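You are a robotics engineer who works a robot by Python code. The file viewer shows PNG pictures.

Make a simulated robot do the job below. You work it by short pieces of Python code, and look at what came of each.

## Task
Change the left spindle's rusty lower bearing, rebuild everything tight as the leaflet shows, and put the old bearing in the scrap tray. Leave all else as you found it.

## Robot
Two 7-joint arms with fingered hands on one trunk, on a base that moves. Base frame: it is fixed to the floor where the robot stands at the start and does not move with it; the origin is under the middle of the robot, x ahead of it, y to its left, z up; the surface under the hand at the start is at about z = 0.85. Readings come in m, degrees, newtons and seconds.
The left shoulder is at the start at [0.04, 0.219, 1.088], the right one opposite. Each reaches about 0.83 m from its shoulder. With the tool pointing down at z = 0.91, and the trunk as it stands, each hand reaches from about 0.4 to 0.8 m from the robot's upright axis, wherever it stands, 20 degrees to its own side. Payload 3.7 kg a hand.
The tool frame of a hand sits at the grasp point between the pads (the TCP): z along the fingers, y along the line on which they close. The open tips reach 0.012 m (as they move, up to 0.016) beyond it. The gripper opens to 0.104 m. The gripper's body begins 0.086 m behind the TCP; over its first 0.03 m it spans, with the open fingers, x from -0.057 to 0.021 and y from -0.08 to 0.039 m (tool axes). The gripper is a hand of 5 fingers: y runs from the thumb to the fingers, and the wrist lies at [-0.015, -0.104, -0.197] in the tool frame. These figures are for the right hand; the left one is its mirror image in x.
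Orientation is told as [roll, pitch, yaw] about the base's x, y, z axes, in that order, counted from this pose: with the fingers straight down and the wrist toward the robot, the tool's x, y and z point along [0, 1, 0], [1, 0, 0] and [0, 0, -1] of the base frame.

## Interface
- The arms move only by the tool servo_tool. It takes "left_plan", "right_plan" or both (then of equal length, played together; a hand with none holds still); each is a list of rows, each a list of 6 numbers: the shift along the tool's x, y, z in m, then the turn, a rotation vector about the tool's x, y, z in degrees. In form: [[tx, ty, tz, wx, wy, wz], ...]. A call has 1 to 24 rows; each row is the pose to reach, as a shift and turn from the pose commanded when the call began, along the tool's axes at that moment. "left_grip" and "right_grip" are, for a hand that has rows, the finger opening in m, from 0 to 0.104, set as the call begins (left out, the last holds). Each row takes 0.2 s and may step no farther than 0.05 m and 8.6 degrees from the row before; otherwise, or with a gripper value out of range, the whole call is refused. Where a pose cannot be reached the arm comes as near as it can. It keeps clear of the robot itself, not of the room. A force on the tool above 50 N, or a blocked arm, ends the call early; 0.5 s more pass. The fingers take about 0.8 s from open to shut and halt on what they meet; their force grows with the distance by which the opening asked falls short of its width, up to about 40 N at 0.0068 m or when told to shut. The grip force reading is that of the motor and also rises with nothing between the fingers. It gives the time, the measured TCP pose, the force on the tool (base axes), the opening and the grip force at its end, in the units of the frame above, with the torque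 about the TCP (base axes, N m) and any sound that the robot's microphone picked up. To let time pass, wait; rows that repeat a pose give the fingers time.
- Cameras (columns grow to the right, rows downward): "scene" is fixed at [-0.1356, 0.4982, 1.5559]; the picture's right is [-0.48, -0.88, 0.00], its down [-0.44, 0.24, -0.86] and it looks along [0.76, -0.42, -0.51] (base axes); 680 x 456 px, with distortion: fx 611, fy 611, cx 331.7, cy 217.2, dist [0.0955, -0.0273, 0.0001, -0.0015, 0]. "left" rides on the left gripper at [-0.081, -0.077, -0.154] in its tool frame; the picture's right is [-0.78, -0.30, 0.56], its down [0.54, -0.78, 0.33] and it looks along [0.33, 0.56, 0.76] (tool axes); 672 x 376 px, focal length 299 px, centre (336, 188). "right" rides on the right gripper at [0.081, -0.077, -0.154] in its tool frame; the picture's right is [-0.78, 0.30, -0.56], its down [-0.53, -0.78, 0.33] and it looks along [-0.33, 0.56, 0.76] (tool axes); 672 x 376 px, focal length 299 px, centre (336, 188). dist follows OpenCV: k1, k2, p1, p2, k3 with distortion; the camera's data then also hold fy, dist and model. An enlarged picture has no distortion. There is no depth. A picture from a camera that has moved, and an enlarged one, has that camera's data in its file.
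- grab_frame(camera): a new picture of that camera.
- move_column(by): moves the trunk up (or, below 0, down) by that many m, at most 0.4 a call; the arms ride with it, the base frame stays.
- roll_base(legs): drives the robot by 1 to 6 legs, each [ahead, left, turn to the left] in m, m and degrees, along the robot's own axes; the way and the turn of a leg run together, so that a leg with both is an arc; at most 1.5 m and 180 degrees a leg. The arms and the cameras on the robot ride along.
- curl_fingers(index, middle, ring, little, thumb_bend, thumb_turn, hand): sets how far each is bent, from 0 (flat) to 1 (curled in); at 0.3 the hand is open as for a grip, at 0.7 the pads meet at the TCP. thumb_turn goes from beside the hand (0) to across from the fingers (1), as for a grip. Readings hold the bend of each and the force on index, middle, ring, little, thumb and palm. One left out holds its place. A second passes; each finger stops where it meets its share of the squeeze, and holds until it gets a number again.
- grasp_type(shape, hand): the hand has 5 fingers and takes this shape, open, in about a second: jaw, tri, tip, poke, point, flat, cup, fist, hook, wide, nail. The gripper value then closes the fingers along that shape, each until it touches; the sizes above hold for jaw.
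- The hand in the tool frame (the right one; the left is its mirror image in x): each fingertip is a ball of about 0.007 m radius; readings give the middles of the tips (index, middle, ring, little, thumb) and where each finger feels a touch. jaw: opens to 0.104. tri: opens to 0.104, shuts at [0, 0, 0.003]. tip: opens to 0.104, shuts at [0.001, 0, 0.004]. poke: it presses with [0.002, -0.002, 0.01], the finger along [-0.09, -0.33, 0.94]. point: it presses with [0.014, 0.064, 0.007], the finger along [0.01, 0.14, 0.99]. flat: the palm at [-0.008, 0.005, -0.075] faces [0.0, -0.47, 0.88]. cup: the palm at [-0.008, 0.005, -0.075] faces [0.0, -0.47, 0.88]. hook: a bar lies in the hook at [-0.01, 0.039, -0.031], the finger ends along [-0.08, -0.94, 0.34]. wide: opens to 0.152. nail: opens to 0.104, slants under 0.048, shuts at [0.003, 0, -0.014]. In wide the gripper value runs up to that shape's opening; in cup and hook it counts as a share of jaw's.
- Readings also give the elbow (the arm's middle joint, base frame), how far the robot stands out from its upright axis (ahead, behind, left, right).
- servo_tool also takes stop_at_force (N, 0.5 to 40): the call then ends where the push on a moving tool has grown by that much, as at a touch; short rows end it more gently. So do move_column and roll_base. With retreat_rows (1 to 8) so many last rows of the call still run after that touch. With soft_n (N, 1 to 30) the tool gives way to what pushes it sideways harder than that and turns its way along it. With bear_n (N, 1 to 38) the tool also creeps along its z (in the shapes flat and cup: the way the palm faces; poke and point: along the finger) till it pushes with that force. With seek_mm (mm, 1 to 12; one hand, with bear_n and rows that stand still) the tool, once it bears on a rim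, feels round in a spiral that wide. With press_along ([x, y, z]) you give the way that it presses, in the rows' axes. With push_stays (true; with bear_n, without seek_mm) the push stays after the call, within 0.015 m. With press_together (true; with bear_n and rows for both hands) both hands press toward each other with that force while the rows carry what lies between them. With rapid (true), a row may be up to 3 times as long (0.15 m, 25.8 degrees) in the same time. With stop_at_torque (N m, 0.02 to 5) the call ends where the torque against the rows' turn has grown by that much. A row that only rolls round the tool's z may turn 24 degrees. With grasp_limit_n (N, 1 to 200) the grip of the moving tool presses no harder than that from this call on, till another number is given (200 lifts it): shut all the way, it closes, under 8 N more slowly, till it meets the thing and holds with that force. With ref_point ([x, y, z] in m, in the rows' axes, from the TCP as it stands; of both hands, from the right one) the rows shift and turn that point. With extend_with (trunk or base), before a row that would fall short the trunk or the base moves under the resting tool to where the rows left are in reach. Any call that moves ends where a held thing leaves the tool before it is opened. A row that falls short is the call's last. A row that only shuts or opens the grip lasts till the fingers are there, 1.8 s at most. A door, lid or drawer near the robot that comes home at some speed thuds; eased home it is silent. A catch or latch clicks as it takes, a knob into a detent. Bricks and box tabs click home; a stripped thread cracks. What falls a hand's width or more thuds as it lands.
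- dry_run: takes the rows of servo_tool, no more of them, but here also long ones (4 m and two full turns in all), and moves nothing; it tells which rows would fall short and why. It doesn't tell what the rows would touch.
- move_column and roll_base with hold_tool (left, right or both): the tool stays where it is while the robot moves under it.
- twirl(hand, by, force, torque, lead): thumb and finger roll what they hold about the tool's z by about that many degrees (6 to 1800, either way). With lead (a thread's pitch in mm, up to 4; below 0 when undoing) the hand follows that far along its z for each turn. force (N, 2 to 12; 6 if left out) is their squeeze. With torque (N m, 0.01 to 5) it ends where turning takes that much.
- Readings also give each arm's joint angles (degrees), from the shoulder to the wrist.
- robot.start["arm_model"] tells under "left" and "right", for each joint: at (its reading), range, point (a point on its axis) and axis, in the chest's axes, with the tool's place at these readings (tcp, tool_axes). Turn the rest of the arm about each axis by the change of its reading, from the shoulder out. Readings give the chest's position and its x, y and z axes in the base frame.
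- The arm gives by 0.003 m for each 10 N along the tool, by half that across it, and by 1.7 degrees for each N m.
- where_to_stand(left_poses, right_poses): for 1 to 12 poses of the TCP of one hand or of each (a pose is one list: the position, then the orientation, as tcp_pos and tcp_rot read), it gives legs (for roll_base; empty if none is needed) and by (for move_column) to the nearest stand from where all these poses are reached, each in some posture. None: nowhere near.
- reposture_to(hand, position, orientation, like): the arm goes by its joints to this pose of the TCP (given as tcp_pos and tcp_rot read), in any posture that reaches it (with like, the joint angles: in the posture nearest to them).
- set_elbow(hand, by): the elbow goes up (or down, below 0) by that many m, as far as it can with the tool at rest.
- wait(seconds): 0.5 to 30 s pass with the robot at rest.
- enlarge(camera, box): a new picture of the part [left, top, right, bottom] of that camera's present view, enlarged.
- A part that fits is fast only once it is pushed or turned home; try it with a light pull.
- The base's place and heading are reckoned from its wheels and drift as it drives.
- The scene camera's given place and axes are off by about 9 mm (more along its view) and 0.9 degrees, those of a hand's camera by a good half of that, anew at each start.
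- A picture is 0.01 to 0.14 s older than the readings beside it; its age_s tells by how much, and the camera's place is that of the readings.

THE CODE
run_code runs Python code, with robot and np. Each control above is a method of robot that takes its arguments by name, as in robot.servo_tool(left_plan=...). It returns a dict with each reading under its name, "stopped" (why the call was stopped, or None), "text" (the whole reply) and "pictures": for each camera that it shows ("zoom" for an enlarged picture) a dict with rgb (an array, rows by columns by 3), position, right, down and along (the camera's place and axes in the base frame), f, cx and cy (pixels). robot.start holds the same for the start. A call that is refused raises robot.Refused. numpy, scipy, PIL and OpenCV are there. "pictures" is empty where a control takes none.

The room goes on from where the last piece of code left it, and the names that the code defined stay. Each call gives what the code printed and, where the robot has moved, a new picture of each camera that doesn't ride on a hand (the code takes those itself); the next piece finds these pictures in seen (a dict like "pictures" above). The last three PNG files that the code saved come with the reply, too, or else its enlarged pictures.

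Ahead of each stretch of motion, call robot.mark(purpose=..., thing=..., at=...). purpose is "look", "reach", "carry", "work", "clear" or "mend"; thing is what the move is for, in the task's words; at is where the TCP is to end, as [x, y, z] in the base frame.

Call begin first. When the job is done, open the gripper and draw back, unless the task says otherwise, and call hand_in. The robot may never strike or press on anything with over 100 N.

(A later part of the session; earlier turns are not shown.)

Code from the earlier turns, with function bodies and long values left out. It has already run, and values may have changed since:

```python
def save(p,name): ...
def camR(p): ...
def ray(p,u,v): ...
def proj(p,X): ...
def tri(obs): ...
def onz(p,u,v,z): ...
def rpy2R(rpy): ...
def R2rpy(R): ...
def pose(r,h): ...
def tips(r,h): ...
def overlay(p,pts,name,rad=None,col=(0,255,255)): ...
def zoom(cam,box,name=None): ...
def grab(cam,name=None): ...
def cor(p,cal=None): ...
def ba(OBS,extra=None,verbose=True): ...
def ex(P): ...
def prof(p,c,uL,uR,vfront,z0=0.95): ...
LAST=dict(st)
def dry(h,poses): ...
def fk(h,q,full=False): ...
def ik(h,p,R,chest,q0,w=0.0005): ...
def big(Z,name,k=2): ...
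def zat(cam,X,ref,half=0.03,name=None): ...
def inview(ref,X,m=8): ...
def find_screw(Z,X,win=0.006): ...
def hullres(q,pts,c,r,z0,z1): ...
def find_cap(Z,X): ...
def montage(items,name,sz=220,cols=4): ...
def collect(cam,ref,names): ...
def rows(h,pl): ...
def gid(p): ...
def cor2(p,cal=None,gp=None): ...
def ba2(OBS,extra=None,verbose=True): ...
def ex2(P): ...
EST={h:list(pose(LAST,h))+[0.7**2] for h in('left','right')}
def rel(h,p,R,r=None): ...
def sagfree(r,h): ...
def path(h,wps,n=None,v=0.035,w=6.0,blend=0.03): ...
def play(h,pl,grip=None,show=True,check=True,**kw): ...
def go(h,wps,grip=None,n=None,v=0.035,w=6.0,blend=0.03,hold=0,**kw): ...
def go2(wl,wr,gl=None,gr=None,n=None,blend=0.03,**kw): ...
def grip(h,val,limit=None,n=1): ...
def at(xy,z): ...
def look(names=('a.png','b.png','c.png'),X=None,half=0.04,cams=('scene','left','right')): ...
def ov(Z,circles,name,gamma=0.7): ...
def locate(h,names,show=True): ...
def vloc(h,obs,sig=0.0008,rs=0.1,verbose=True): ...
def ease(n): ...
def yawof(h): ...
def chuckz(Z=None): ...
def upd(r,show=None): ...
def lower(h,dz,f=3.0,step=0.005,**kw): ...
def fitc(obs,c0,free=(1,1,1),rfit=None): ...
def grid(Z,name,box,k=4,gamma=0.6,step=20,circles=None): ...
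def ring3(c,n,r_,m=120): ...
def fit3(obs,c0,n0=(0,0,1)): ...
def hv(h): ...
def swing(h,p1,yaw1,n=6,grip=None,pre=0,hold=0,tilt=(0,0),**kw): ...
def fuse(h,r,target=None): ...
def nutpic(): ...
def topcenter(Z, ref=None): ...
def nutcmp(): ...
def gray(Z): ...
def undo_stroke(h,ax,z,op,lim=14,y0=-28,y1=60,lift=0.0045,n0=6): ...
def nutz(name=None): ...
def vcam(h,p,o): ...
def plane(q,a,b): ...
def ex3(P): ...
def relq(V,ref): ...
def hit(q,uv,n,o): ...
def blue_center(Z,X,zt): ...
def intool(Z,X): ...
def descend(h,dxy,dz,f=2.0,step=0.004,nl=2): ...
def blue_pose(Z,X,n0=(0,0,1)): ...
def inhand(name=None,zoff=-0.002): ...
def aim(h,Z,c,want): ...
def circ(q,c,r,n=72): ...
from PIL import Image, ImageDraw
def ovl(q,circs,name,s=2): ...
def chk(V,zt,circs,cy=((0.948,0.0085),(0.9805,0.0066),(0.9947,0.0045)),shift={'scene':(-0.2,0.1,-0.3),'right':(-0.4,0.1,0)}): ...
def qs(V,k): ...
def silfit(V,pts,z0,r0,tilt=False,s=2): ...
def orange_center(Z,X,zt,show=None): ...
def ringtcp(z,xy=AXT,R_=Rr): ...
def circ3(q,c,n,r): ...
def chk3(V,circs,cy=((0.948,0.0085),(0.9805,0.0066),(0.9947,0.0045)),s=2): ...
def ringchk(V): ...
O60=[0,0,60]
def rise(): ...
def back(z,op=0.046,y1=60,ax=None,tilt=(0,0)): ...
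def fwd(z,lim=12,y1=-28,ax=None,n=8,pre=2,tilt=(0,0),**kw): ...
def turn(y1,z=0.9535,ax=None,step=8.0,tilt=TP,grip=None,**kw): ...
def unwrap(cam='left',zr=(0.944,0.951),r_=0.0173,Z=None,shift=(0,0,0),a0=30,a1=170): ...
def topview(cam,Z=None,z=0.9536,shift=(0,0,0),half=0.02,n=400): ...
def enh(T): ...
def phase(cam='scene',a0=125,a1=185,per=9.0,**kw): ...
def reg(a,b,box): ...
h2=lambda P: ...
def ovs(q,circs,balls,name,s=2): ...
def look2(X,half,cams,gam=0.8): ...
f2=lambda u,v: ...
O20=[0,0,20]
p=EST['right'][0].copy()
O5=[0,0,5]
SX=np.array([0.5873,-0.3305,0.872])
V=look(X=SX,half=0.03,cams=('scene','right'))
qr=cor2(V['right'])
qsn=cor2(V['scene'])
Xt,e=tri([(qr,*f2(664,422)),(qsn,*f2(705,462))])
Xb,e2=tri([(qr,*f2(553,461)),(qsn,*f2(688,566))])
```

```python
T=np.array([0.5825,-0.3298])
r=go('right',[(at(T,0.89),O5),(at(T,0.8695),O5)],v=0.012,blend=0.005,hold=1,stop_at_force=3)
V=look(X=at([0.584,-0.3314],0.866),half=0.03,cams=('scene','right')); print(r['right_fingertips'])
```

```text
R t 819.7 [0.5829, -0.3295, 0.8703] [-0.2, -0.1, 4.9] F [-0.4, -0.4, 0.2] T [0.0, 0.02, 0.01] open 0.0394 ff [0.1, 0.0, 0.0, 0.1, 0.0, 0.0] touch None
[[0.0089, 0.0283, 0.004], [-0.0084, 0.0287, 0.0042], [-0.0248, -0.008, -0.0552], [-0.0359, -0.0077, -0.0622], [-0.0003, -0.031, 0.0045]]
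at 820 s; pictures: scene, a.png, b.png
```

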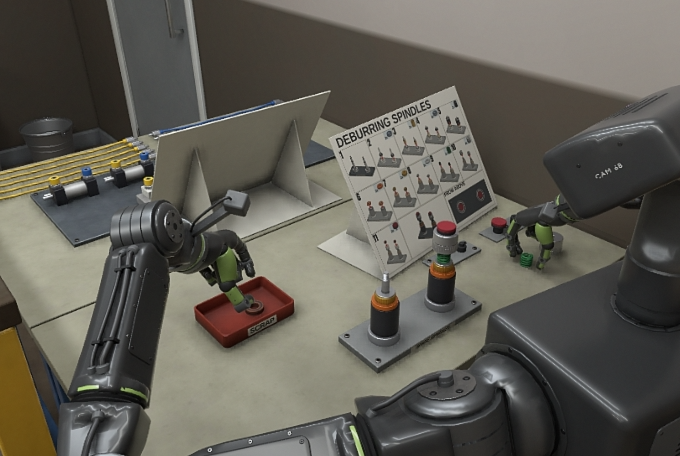

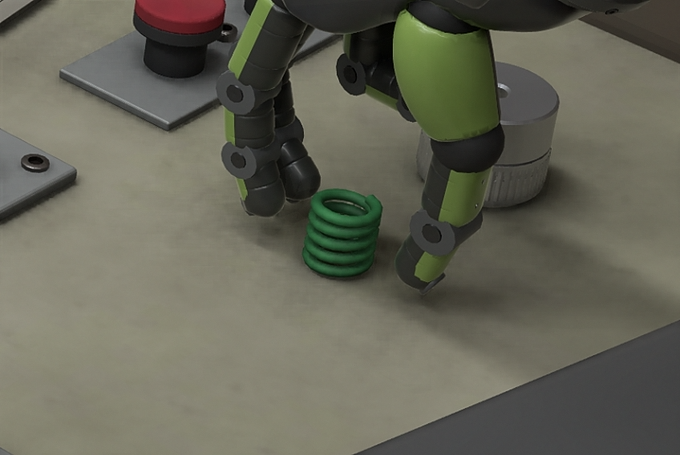

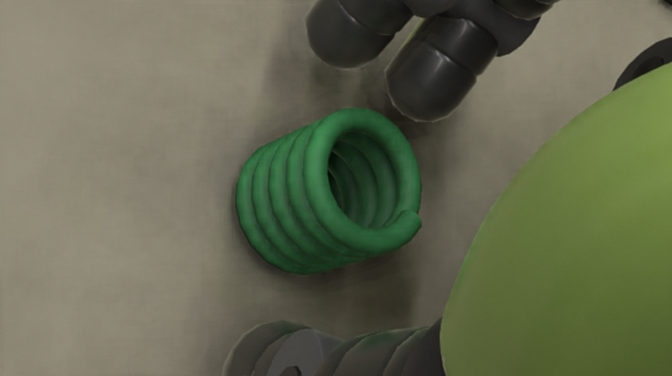

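```python
r=grip('right',0.0,limit=7,n=2); print(r['right_fingertips'])
robot.mark(purpose='carry',thing='green spring onto the left spindle shaft',at=[0.5328,0.0492,0.977])
p=EST['right'][0].copy(); Rk=EST['right'][1].copy()
r=play('right',[(p+[0,0,z],Rk) for z in (0.003,0.009,0.02)]); print(r['right_fingertips'])
V=look(X=at([0.584,-0.3314],0.886),half=0.03,cams=('scene','right'))
```

```text
R t 821.2 [0.5828, -0.3295, 0.8704] [-0.2, -0.1, 4.8] F [-0.17, -0.15, 0.06] T [0.02, 0.0, 0.01] open 0.0175 ff [3.9, 2.9, 0.1, 0.0, 6.6, 0.0] touch [[0.0061, 0.0098, 0.0045], [-0.0057, 0.0108, 0.0024], None, None, [-0.0004, -0.0095, 0.0031]]
  tips [0.0087, 0.0143, 0.0047] [-0.0002, -0.0161, 0.003]
[[0.0087, 0.0143, 0.0047], [-0.0089, 0.0171, 0.0027], [-0.0251, -0.0068, -0.0585], [-0.0363, -0.0078, -0.0648], [-0.0002, -0.0161, 0.003]]
R t 822.5 [0.5832, -0.3289, 0.8891] [-0.2, -0.1, 4.9] F [-0.2, -0.3, -0.4] T [0.02, -0.01, -0.01] open 0.0166 ff [3.6, 2.4, 0.1, 0.1, 6.3, 0.0] touch [[0.0063, 0.0097, 0.004], [-0.0068, 0.0105, 0.003], None, None, [0.0002, -0.0105, 0.0032]]
[[0.0087, 0.0143, 0.0047], [-0.0089, 0.0171, 0.0027], [-0.0251, -0.0048, -0.065], [-0.0374, -0.0048, -0.0714], [-0.0005, -0.0161, 0.003]]
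at 822 s; pictures: scene, a.png, b.png
```

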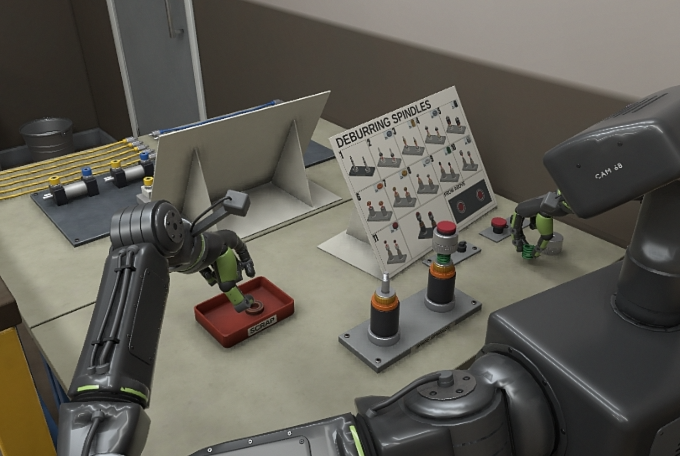

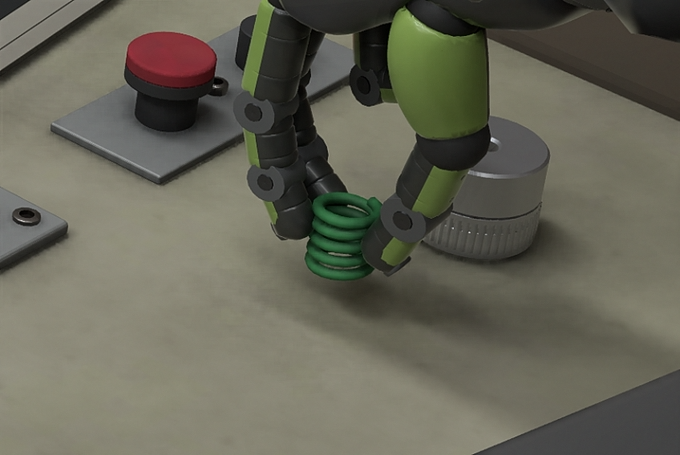

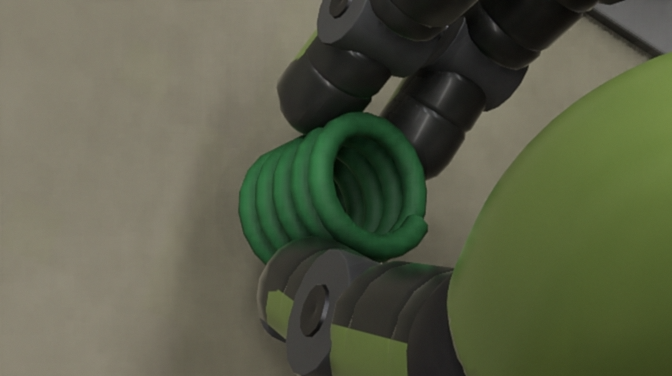

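```python
TS=np.array([0.5318,0.0491])
r=go('right',[(np.array([0.58,-0.32,1.0]),[0,0,6]),(np.array([0.568,-0.2,1.082]),[0,0,11]),(np.array([0.54,0.0,1.082]),[0,0,18]),(at(TS,1.06),O20),(at(TS,1.02),O20)],n=21,blend=0.025,hold=1)
V=look(X=np.array([0.5331,0.0477,0.998]),half=0.035,cams=('scene','left','right'))
zt=LAST['right_tcp_pos'][2]-0.020
chk(V,zt,[(0.002,0.01175),(0.022,0.01175)])
```

```text
R t 827.6 [0.5324, 0.0494, 1.0209] [0.0, 0.1, 19.9] F [-0.8, 0.4, -0.2] T [-0.01, 0.02, -0.02] open 0.0156 ff [3.3, 2.6, 0.1, 0.0, 5.9, 0.1] touch [[0.0055, 0.0092, 0.004], [-0.0072, 0.0114, 0.0035], None, None, [-0.0012, -0.0108, 0.0027]]
at 828 s; pictures: scene, a.png, b.png, c.png
```

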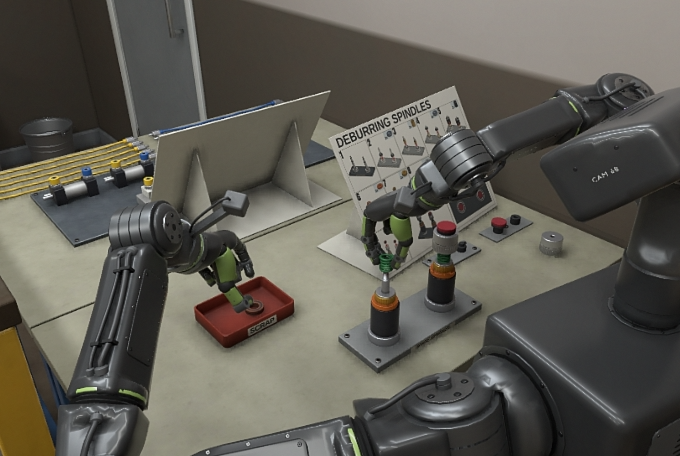

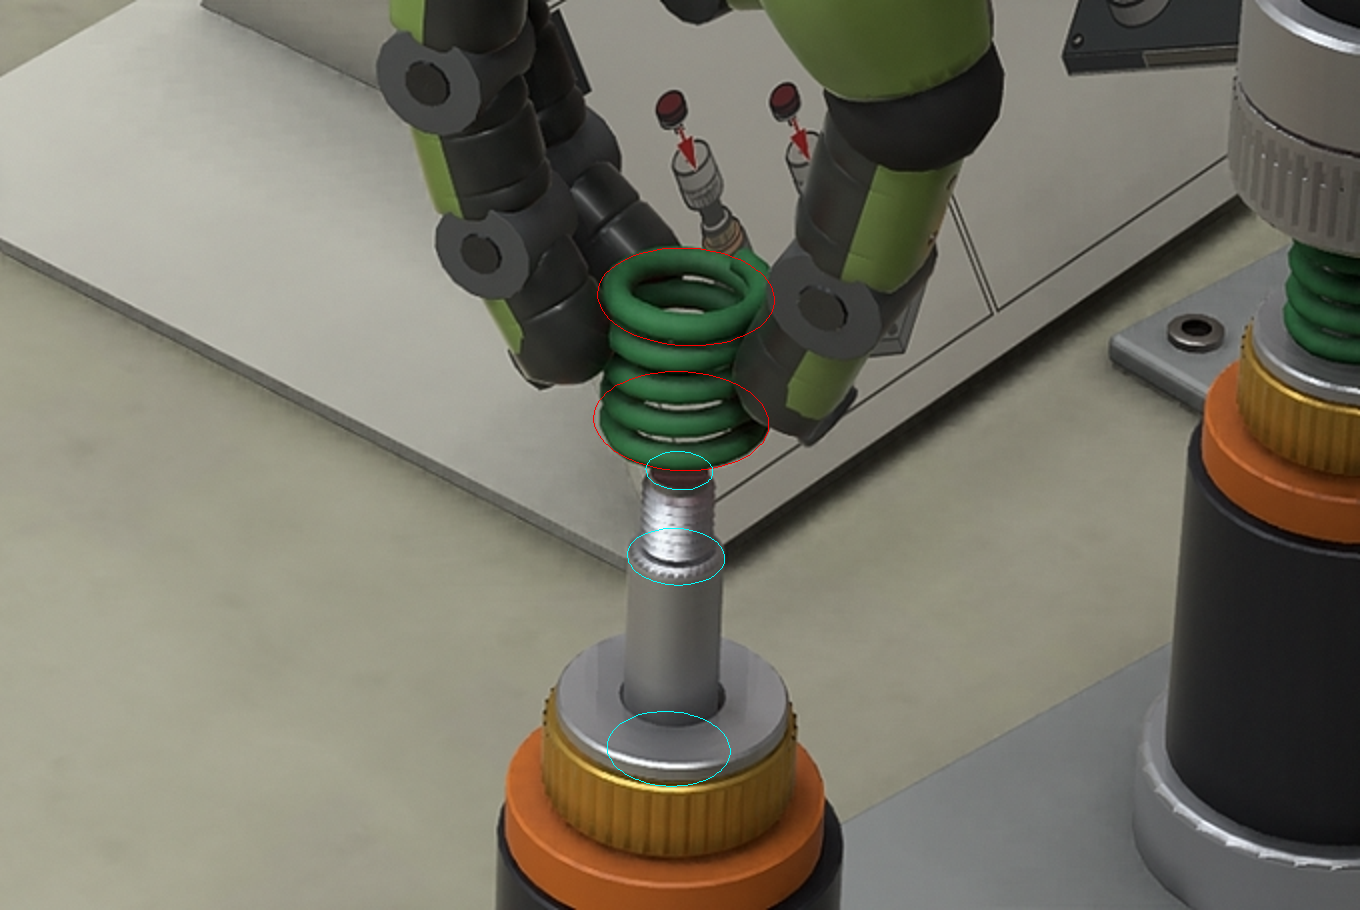

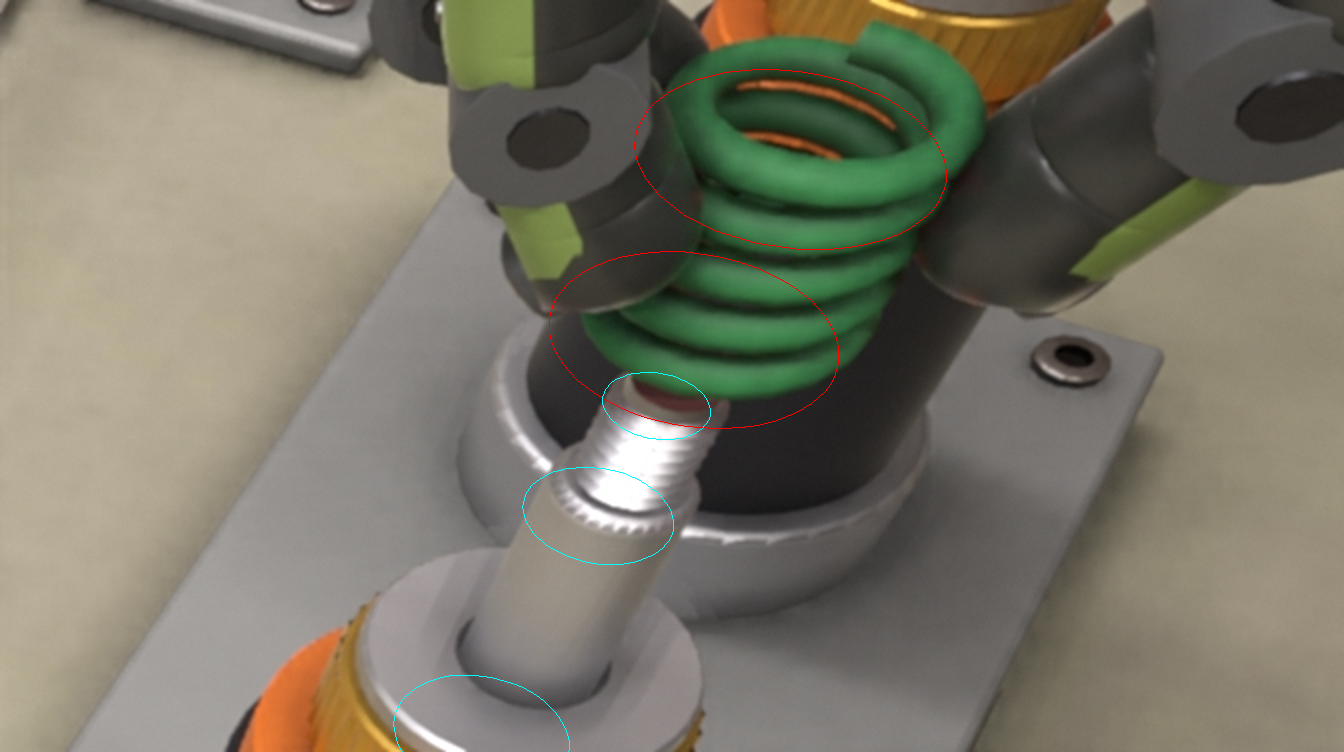

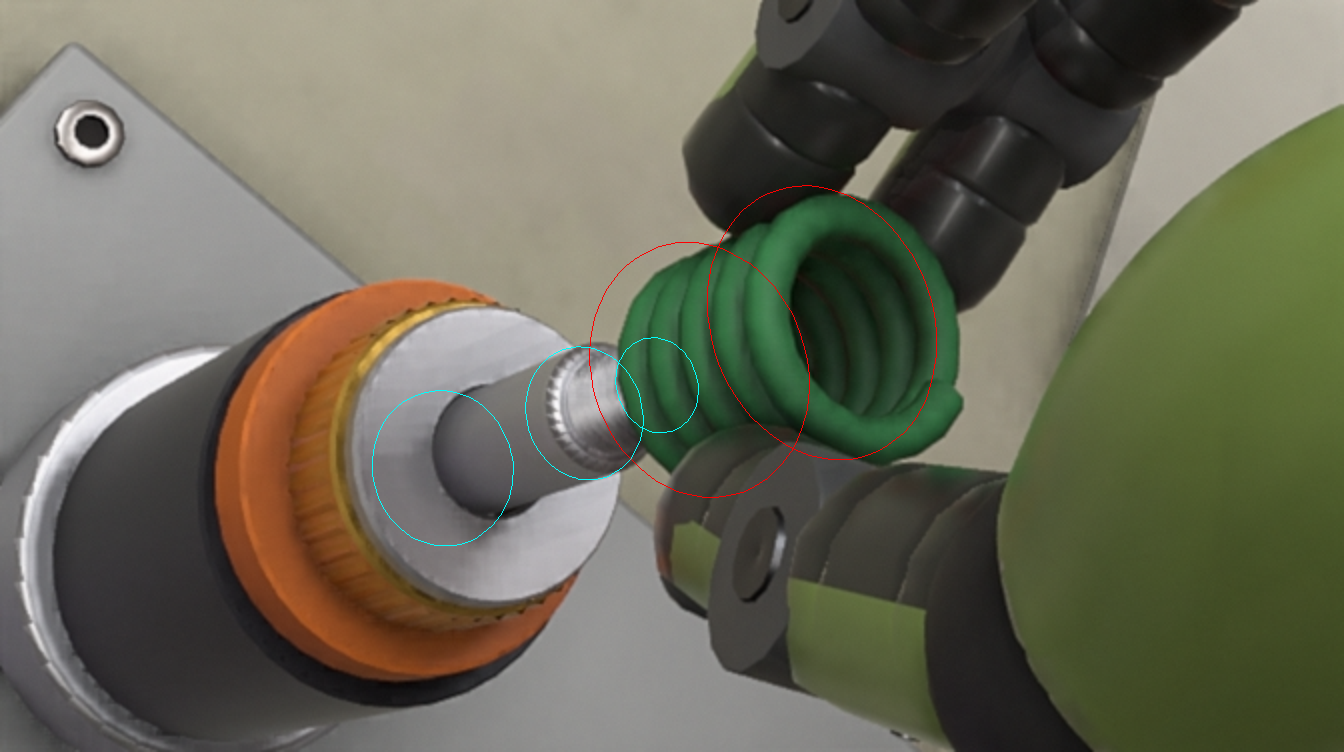

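```python
r=descend('right',np.array([0.0002,0.0007]),0.047,f=2.0,step=0.004)
V=look(X=np.array([0.5331,0.0477,0.972]),half=0.035,cams=('scene','left'))
```

```text
R t 830.8 [0.5324, 0.0506, 0.9765] [0.0, 0.0, 19.9] F [0.3, -0.3, 0.8] T [0.02, 0.01, -0.03] open 0.0174 ff [3.9, 2.6, 0.0, 0.0, 6.1, 0.0] touch [[0.0059, 0.0093, 0.005], [-0.0068, 0.0106, 0.0036], None, None, [-0.0006, -0.0109, 0.0031]]
STOPPED: stopped in row 12 (right hand): the force on the tool changed by as much as was asked; the commanded pose now lies on the row's line, as far along as
at 831 s; pictures: scene, a.png, b.png
```

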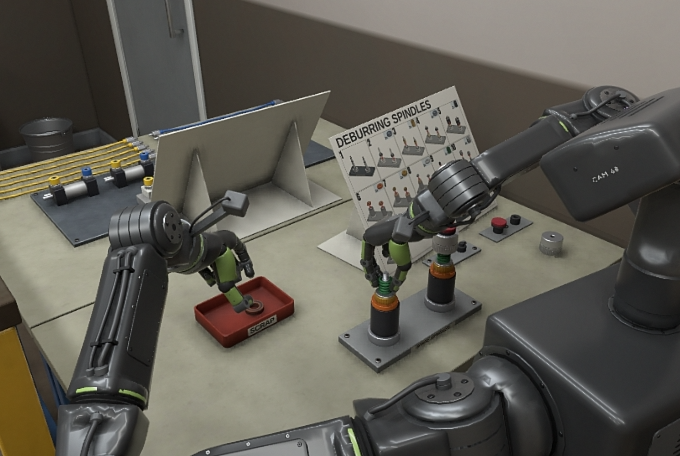

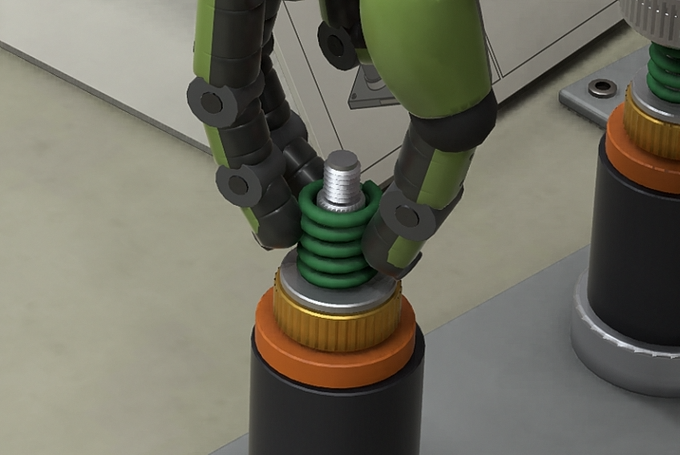

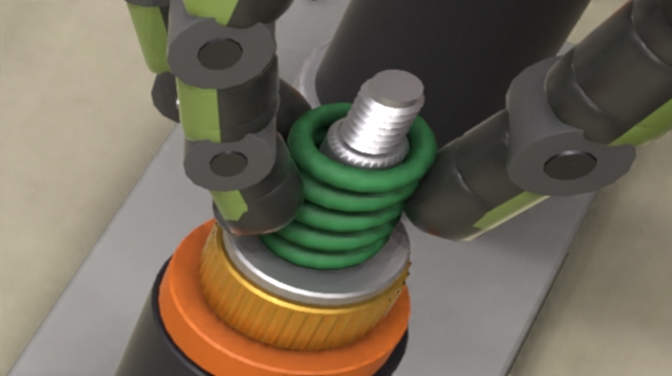

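```python
robot.mark(purpose='clear',thing='green spring',at=[0.532,0.05,1.05])
r=grip('right',0.06)
p=EST['right'][0].copy()
robot.mark(purpose='reach',thing='silver chuck',at=[0.597,-0.411,0.874])
r=go('right',[(at(p[:2],1.055),O20),(np.array([0.542,-0.02,1.08]),[0,0,17]),(np.array([0.57,-0.22,1.075]),[0,0,10]),(np.array([0.597,-0.4105,0.98]),O5),(np.array([0.597,-0.4105,0.91]),O5)],blend=0.025,n=21,hold=1)
CX=np.array([0.598,-0.411,0.875])
V=look(X=CX,half=0.04,cams=('scene','right'))
for k,nm in (('scene','a.png'),('right','b.png')): ovl(cor2(V[k]),[((0.598,-0.411,0.883),0.021,'red'),((0.598,-0.411,0.883),0.004,'red'),((0.598,-0.411,0.85),0.021,'cyan')],nm)
Z=zat('scene',np.array([0.545,-0.02,0.96]),grab('scene'),0.09,'c.png'); print(r['right_fingertips'])
```

```text
R t 832.5 [0.5324, 0.0506, 0.9762] [0.0, 0.1, 19.9] F [0.08, 0.0, 0.22] T [0.01, 0.01, -0.02] open 0.0599 ff [0.0, 0.1, 0.1, 0.0, 0.0, 0.0] touch None
  tips [0.009, 0.0367, 0.004] [0.0005, -0.0375, 0.0037]
R t 837.7 [0.5976, -0.4107, 0.909] [0.3, 0.0, 5.3] F [-0.1, -0.3, 0.6] T [-0.01, -0.01, 0.01] open 0.0599 ff [0.0, 0.0, 0.0, 0.0, 0.1, 0.1] touch None
[[0.009, 0.0367, 0.004], [-0.0072, 0.037, 0.0042], [-0.025, -0.0067, -0.0563], [-0.0363, -0.0088, -0.0622], [0.0005, -0.0375, 0.0037]]
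at 838 s; pictures: scene, a.png, b.png, c.png
```

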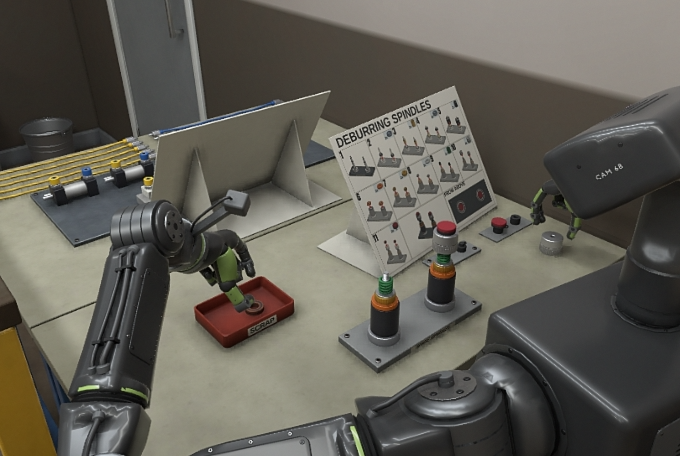

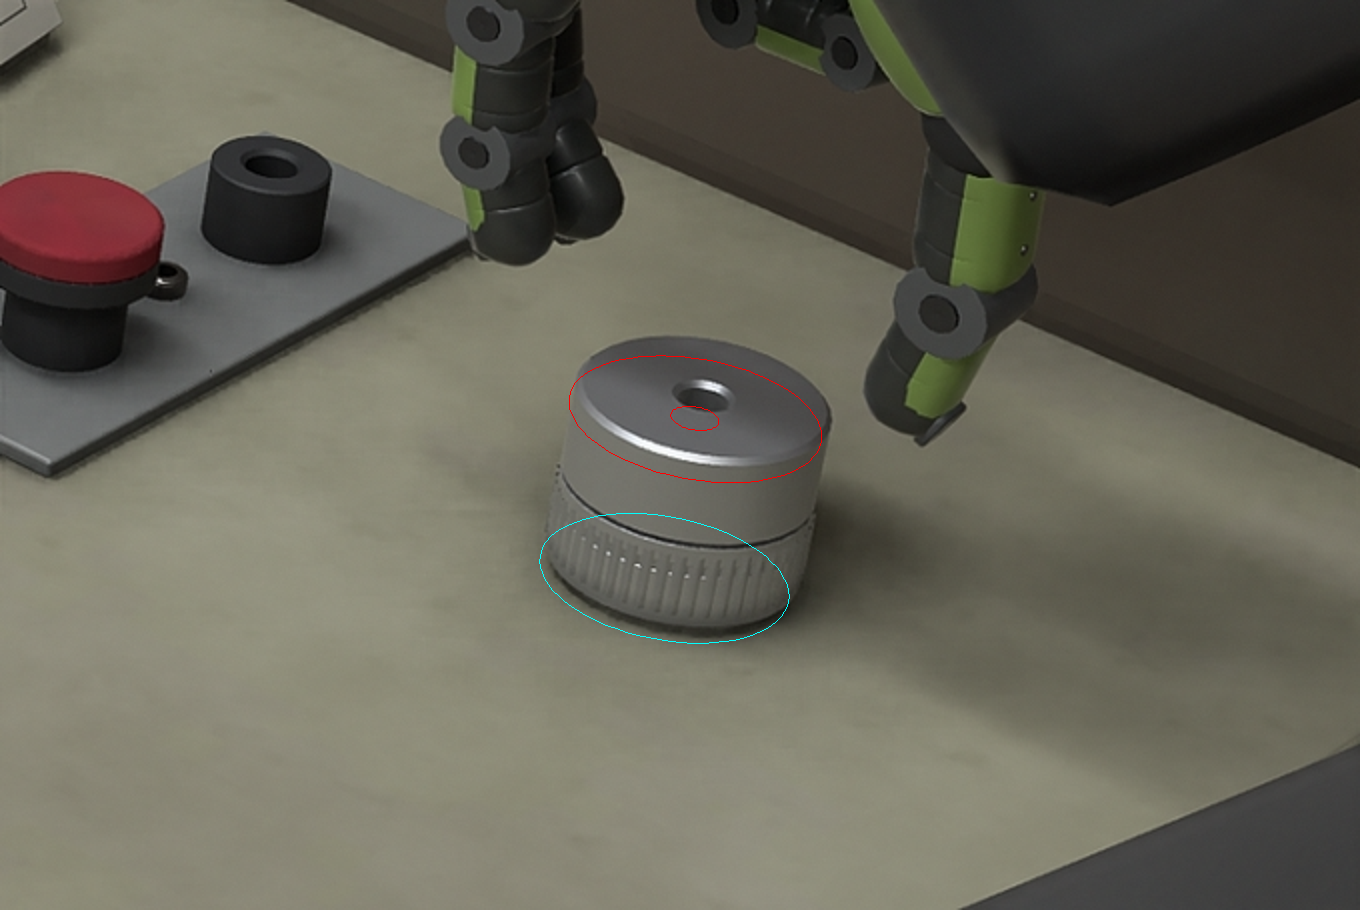

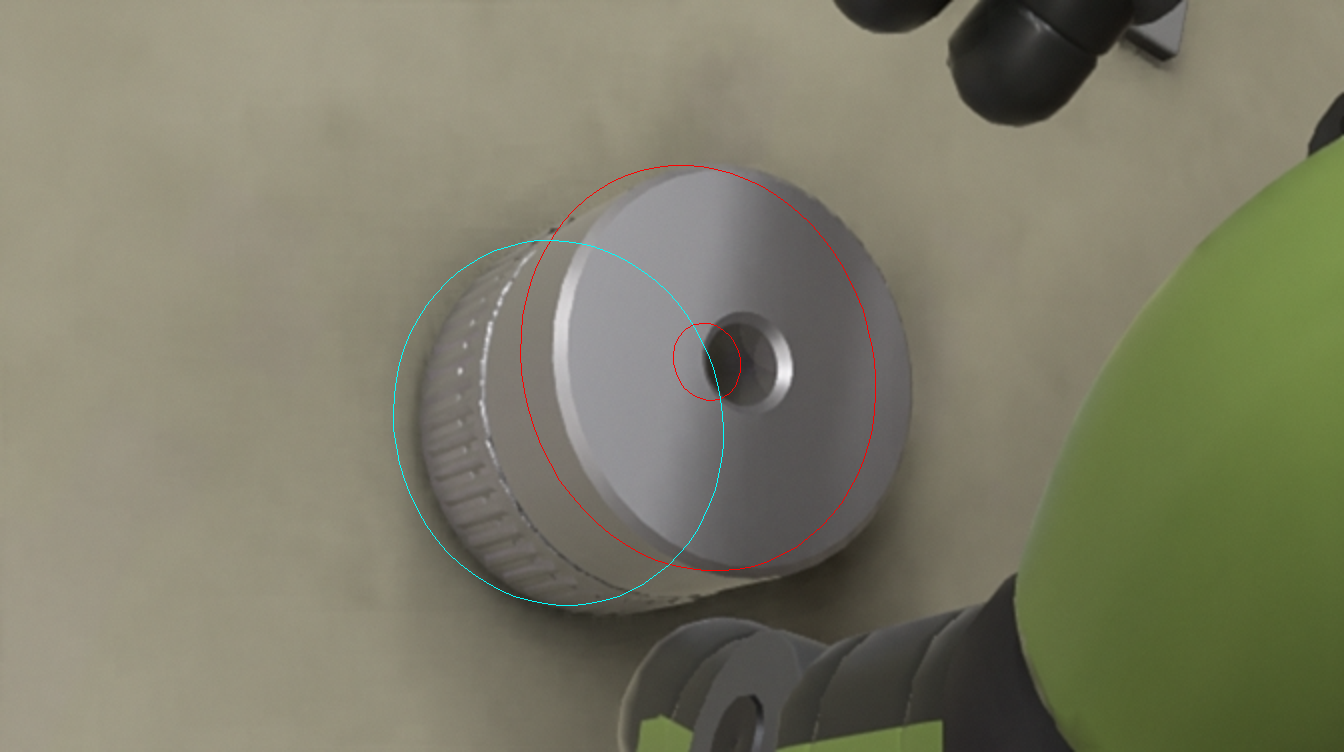

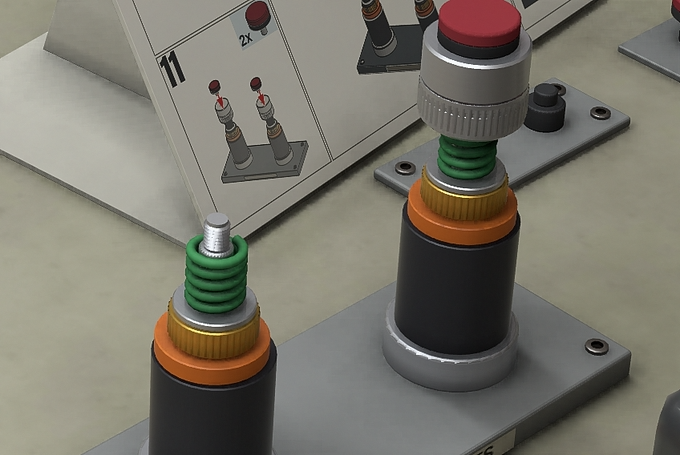

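```python
qr=cor2(V['right']); qsn=cor2(V['scene'])
Xt,e=tri([(qr,*f2(748,362)),(qsn,*f2(701,395))]); print(Xt,e,intool(V['right'],Xt))
X=onz(qr,*f2(748,362),0.8845); print(X,intool(V['right'],X))
print(EST['right'][0])
```

```text
[ 0.5995 -0.4138  0.886 ] [0.0003, 0.0003] [-0.0026  0.0016  0.0236]
[ 0.5999 -0.4145  0.8845] [-0.0033  0.002   0.0251]
[ 0.5971 -0.4105  0.9098]
at 838 s; pictures: none, as the robot has not moved
```

```python
T=np.array([0.5977,-0.4112])
r=go('right',[(at(T,0.895),O5),(at(T,0.8735),O5)],v=0.012,blend=0.005,hold=1,stop_at_force=3)
r=grip('right',0.0,limit=16,n=3); print(r['right_fingertips'])
robot.mark(purpose='carry',thing='silver chuck onto the left spindle shaft',at=[0.5328,0.0492,1.013])
p=EST['right'][0].copy(); Rk=EST['right'][1].copy()
r=play('right',[(p+[0,0,z],Rk) for z in (0.003,0.009,0.02)]); print(r['right_fingertips'])
V=look(X=at([0.599,-0.413],0.89),half=0.04,cams=('scene','right'))
```

```text
R t 840.0 [0.5979, -0.4118, 0.8739] [0.3, 0.1, 5.3] F [0.0, -0.5, 0.2] T [0.02, 0.02, -0.02] open 0.0599 ff [0.0, 0.0, 0.1, 0.0, 0.0, 0.1] touch None
R t 842.1 [0.5978, -0.412, 0.8742] [0.1, 0.1, 5.0] F [0.8, 0.06, 0.42] T [0.0, -0.08, 0.02] open 0.0335 ff [5.6, 7.1, 0.0, 0.0, 11.1, 0.1] touch [[0.0073, 0.0188, 0.005], [-0.0088, 0.0185, 0.0052], None, None, [-0.0005, -0.0221, 0.0032]]
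  tips [0.0082, 0.0228, 0.0039] [0.0005, -0.0268, 0.0024]
[[0.0082, 0.0228, 0.0039], [-0.0095, 0.0226, 0.0046], [-0.0241, -0.0074, -0.0624], [-0.0359, -0.0071, -0.0676], [0.0005, -0.0268, 0.0024]]
R t 843.1 [0.5976, -0.4105, 0.8935] [0.1, 0.3, 4.9] F [0.2, 0.1, -4.5] T [-0.03, 0.01, 0.02] open 0.0322 ff [7.1, 8.4, 0.1, 0.0, 14.5, 0.0] touch [[0.0067, 0.0185, 0.0049], [-0.0068, 0.0188, 0.0049], None, None, [-0.0009, -0.0224, 0.0026]]
[[0.0082, 0.0228, 0.004], [-0.0081, 0.0224, 0.0048], [-0.0243, -0.0038, -0.0648], [-0.0367, -0.0059, -0.0708], [0.0005, -0.0268, 0.0024]]
at 843 s; pictures: scene, a.png, b.png
```

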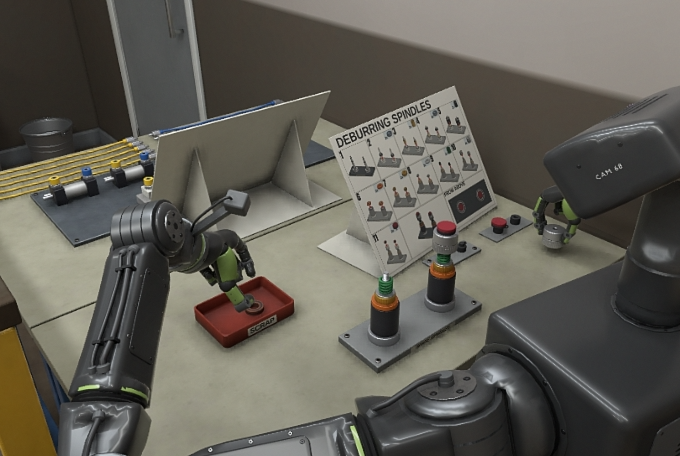

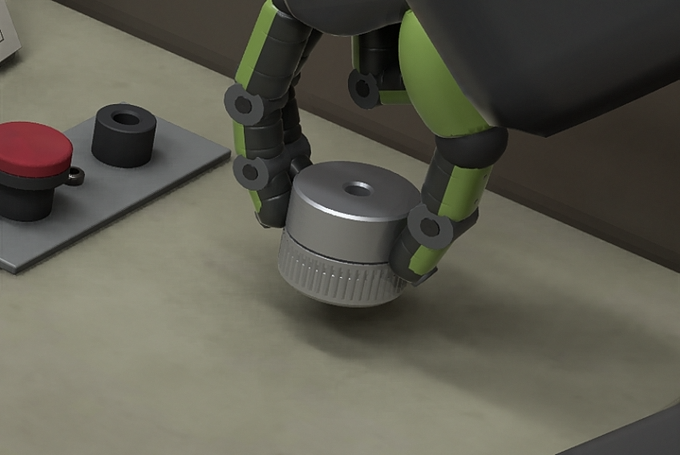

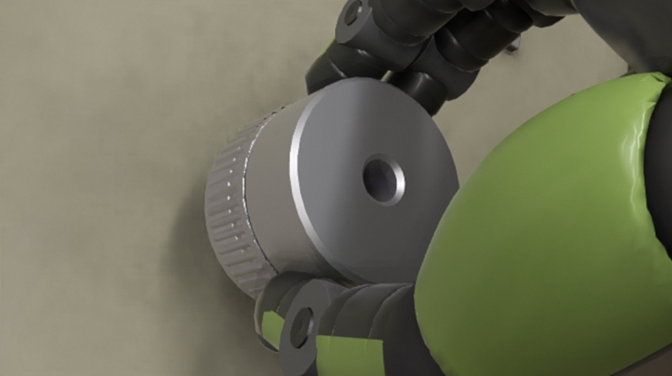

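```python
TC=np.array([0.5331,0.0502])
r=go('right',[(np.array([0.592,-0.39,1.0]),[0,0,9]),(np.array([0.567,-0.2,1.088]),[0,0,28]),(np.array([0.54,0.0,1.088]),[0,0,53]),(at(TC,1.064),O60),(at(TC,1.025),O60)],n=23,blend=0.025,hold=1)
V=look(X=np.array([0.5331,0.0477,1.005]),half=0.04,cams=('scene','left','right'))
zb=LAST['right_tcp_pos'][2]-0.024
chk(V,zb,[(0.002,0.0215),(0.034,0.0208),(0.035,0.005)])
```

```text
R t 849.0 [0.5361, 0.0507, 1.0238] [-0.2, 0.2, 59.7] F [-0.2, 0.5, -3.7] T [-0.02, -0.02, -0.02] open 0.0312 ff [6.3, 8.9, 0.0, 0.1, 14.7, 0.0] touch [[0.0069, 0.0178, 0.0054], [-0.0074, 0.0184, 0.0046], None, None, [-0.0004, -0.0225, 0.0029]]
at 849 s; pictures: scene, a.png, b.png, c.png
```

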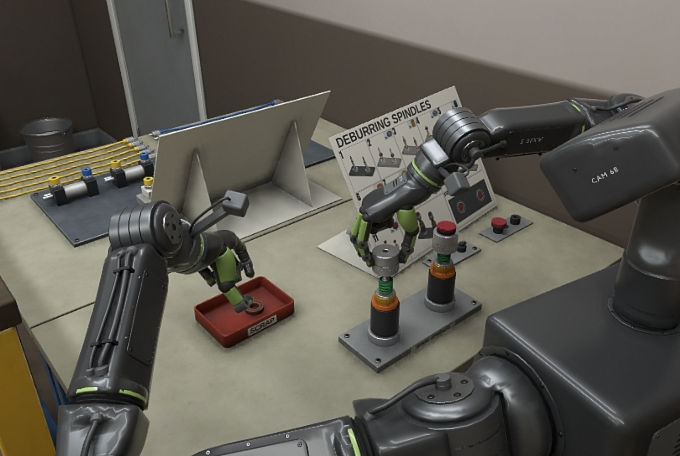

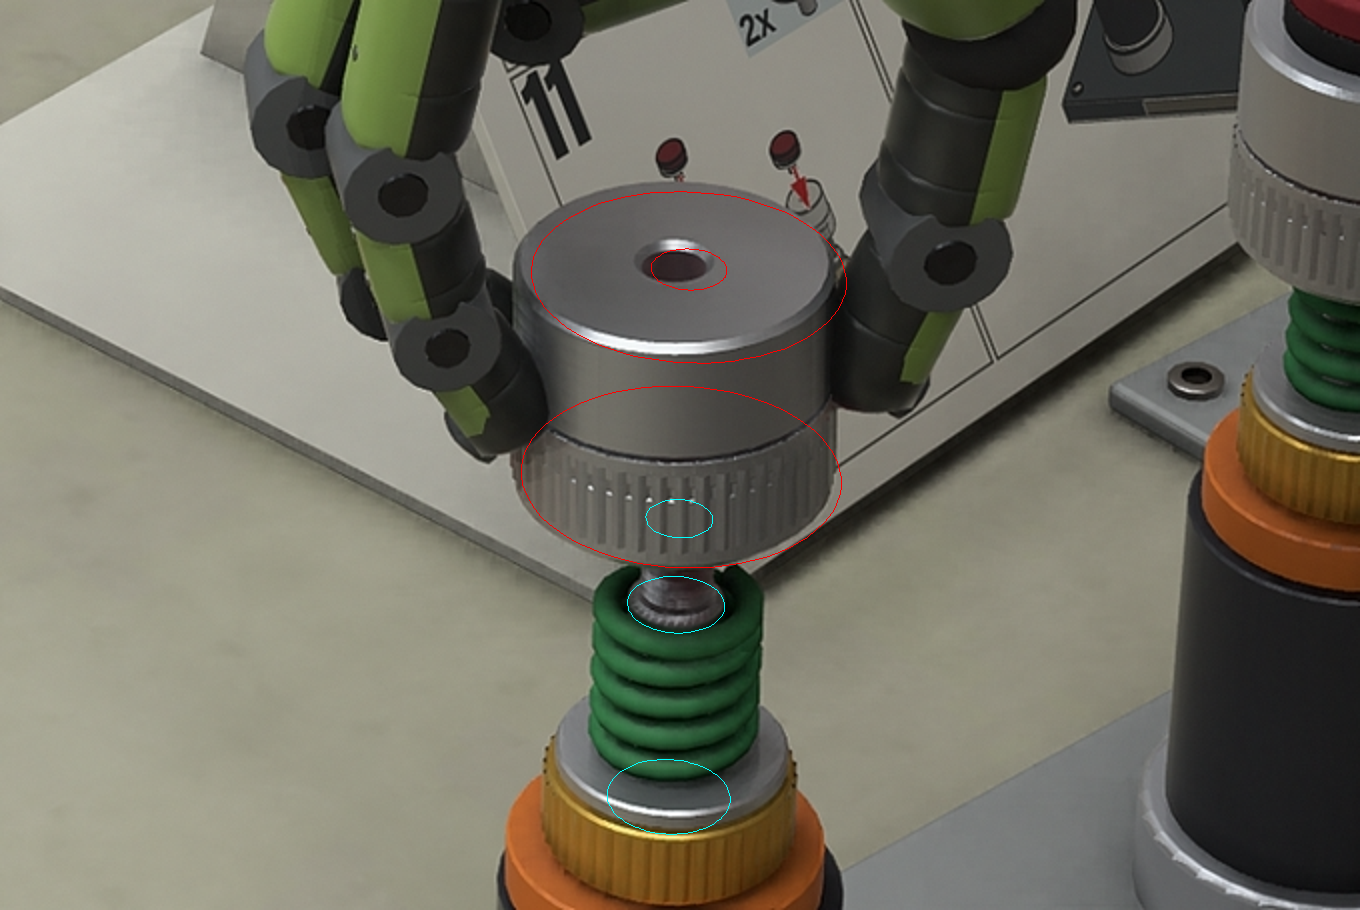

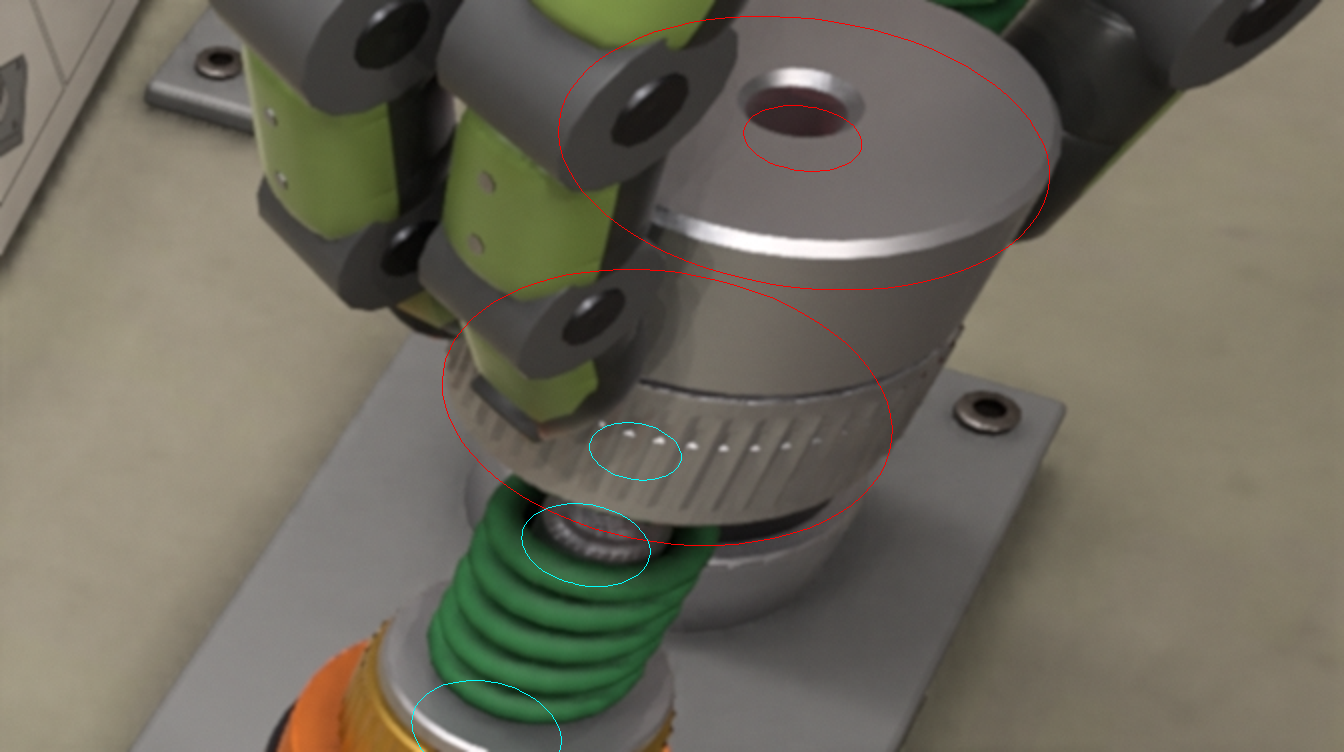

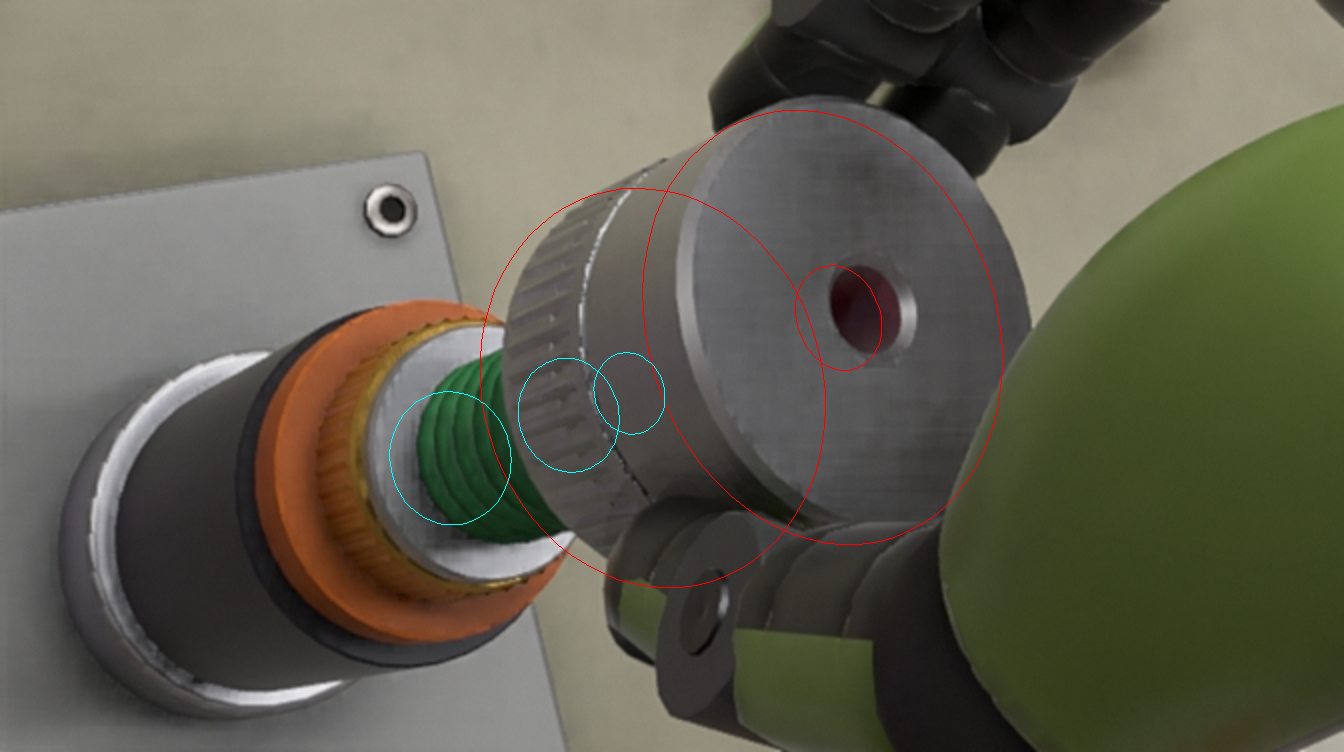

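```python
Qd=relq(V,{'left':(f2(607,527),np.array([0.5331,0.0477,0.9805])),'scene':(f2(676,605),np.array([0.5331,0.0477,0.9805]))})
SHIFT={k:tuple((Qd[k]['position']-cor2(V[k])['position'])*1000) for k in Qd}; print(SHIFT)
Xt,e=tri([(Qd['left'],*f2(801,103)),(Qd['scene'],*f2(674,261))]); print('top centre',Xt,(Xt[:2]-[0.5331,0.0477])*1000,e)
for k,nm in (('scene','a.png'),('left','b.png')):
    im=np.asarray(V[k]['rgb']).astype(np.uint8); x0,y0,x1,y1=(230,80,450,330) if k=='scene' else (200,0,560,330)
    Image.fromarray(im[y0:y1,x0:x1]).resize(((x1-x0)*4,(y1-y0)*4),Image.BICUBIC).save(nm)
```

```text
left shift [ 0.8  1.8 -1.9]
scene shift [-0.2  0.1 -0.3]
{'left': (np.float64(0.7616445757553936), np.float64(1.8044702801932044), np.float64(-1.8605167075340656)), 'scene': (np.float64(-0.17039252235395708), np.float64(0.07654706841020431), np.float64(-0.2574466701616984))}
top centre [0.5357 0.0483 1.0352] [2.5621 0.6349] [0.0002, 0.0002]
at 849 s; pictures: a.png, b.png
```

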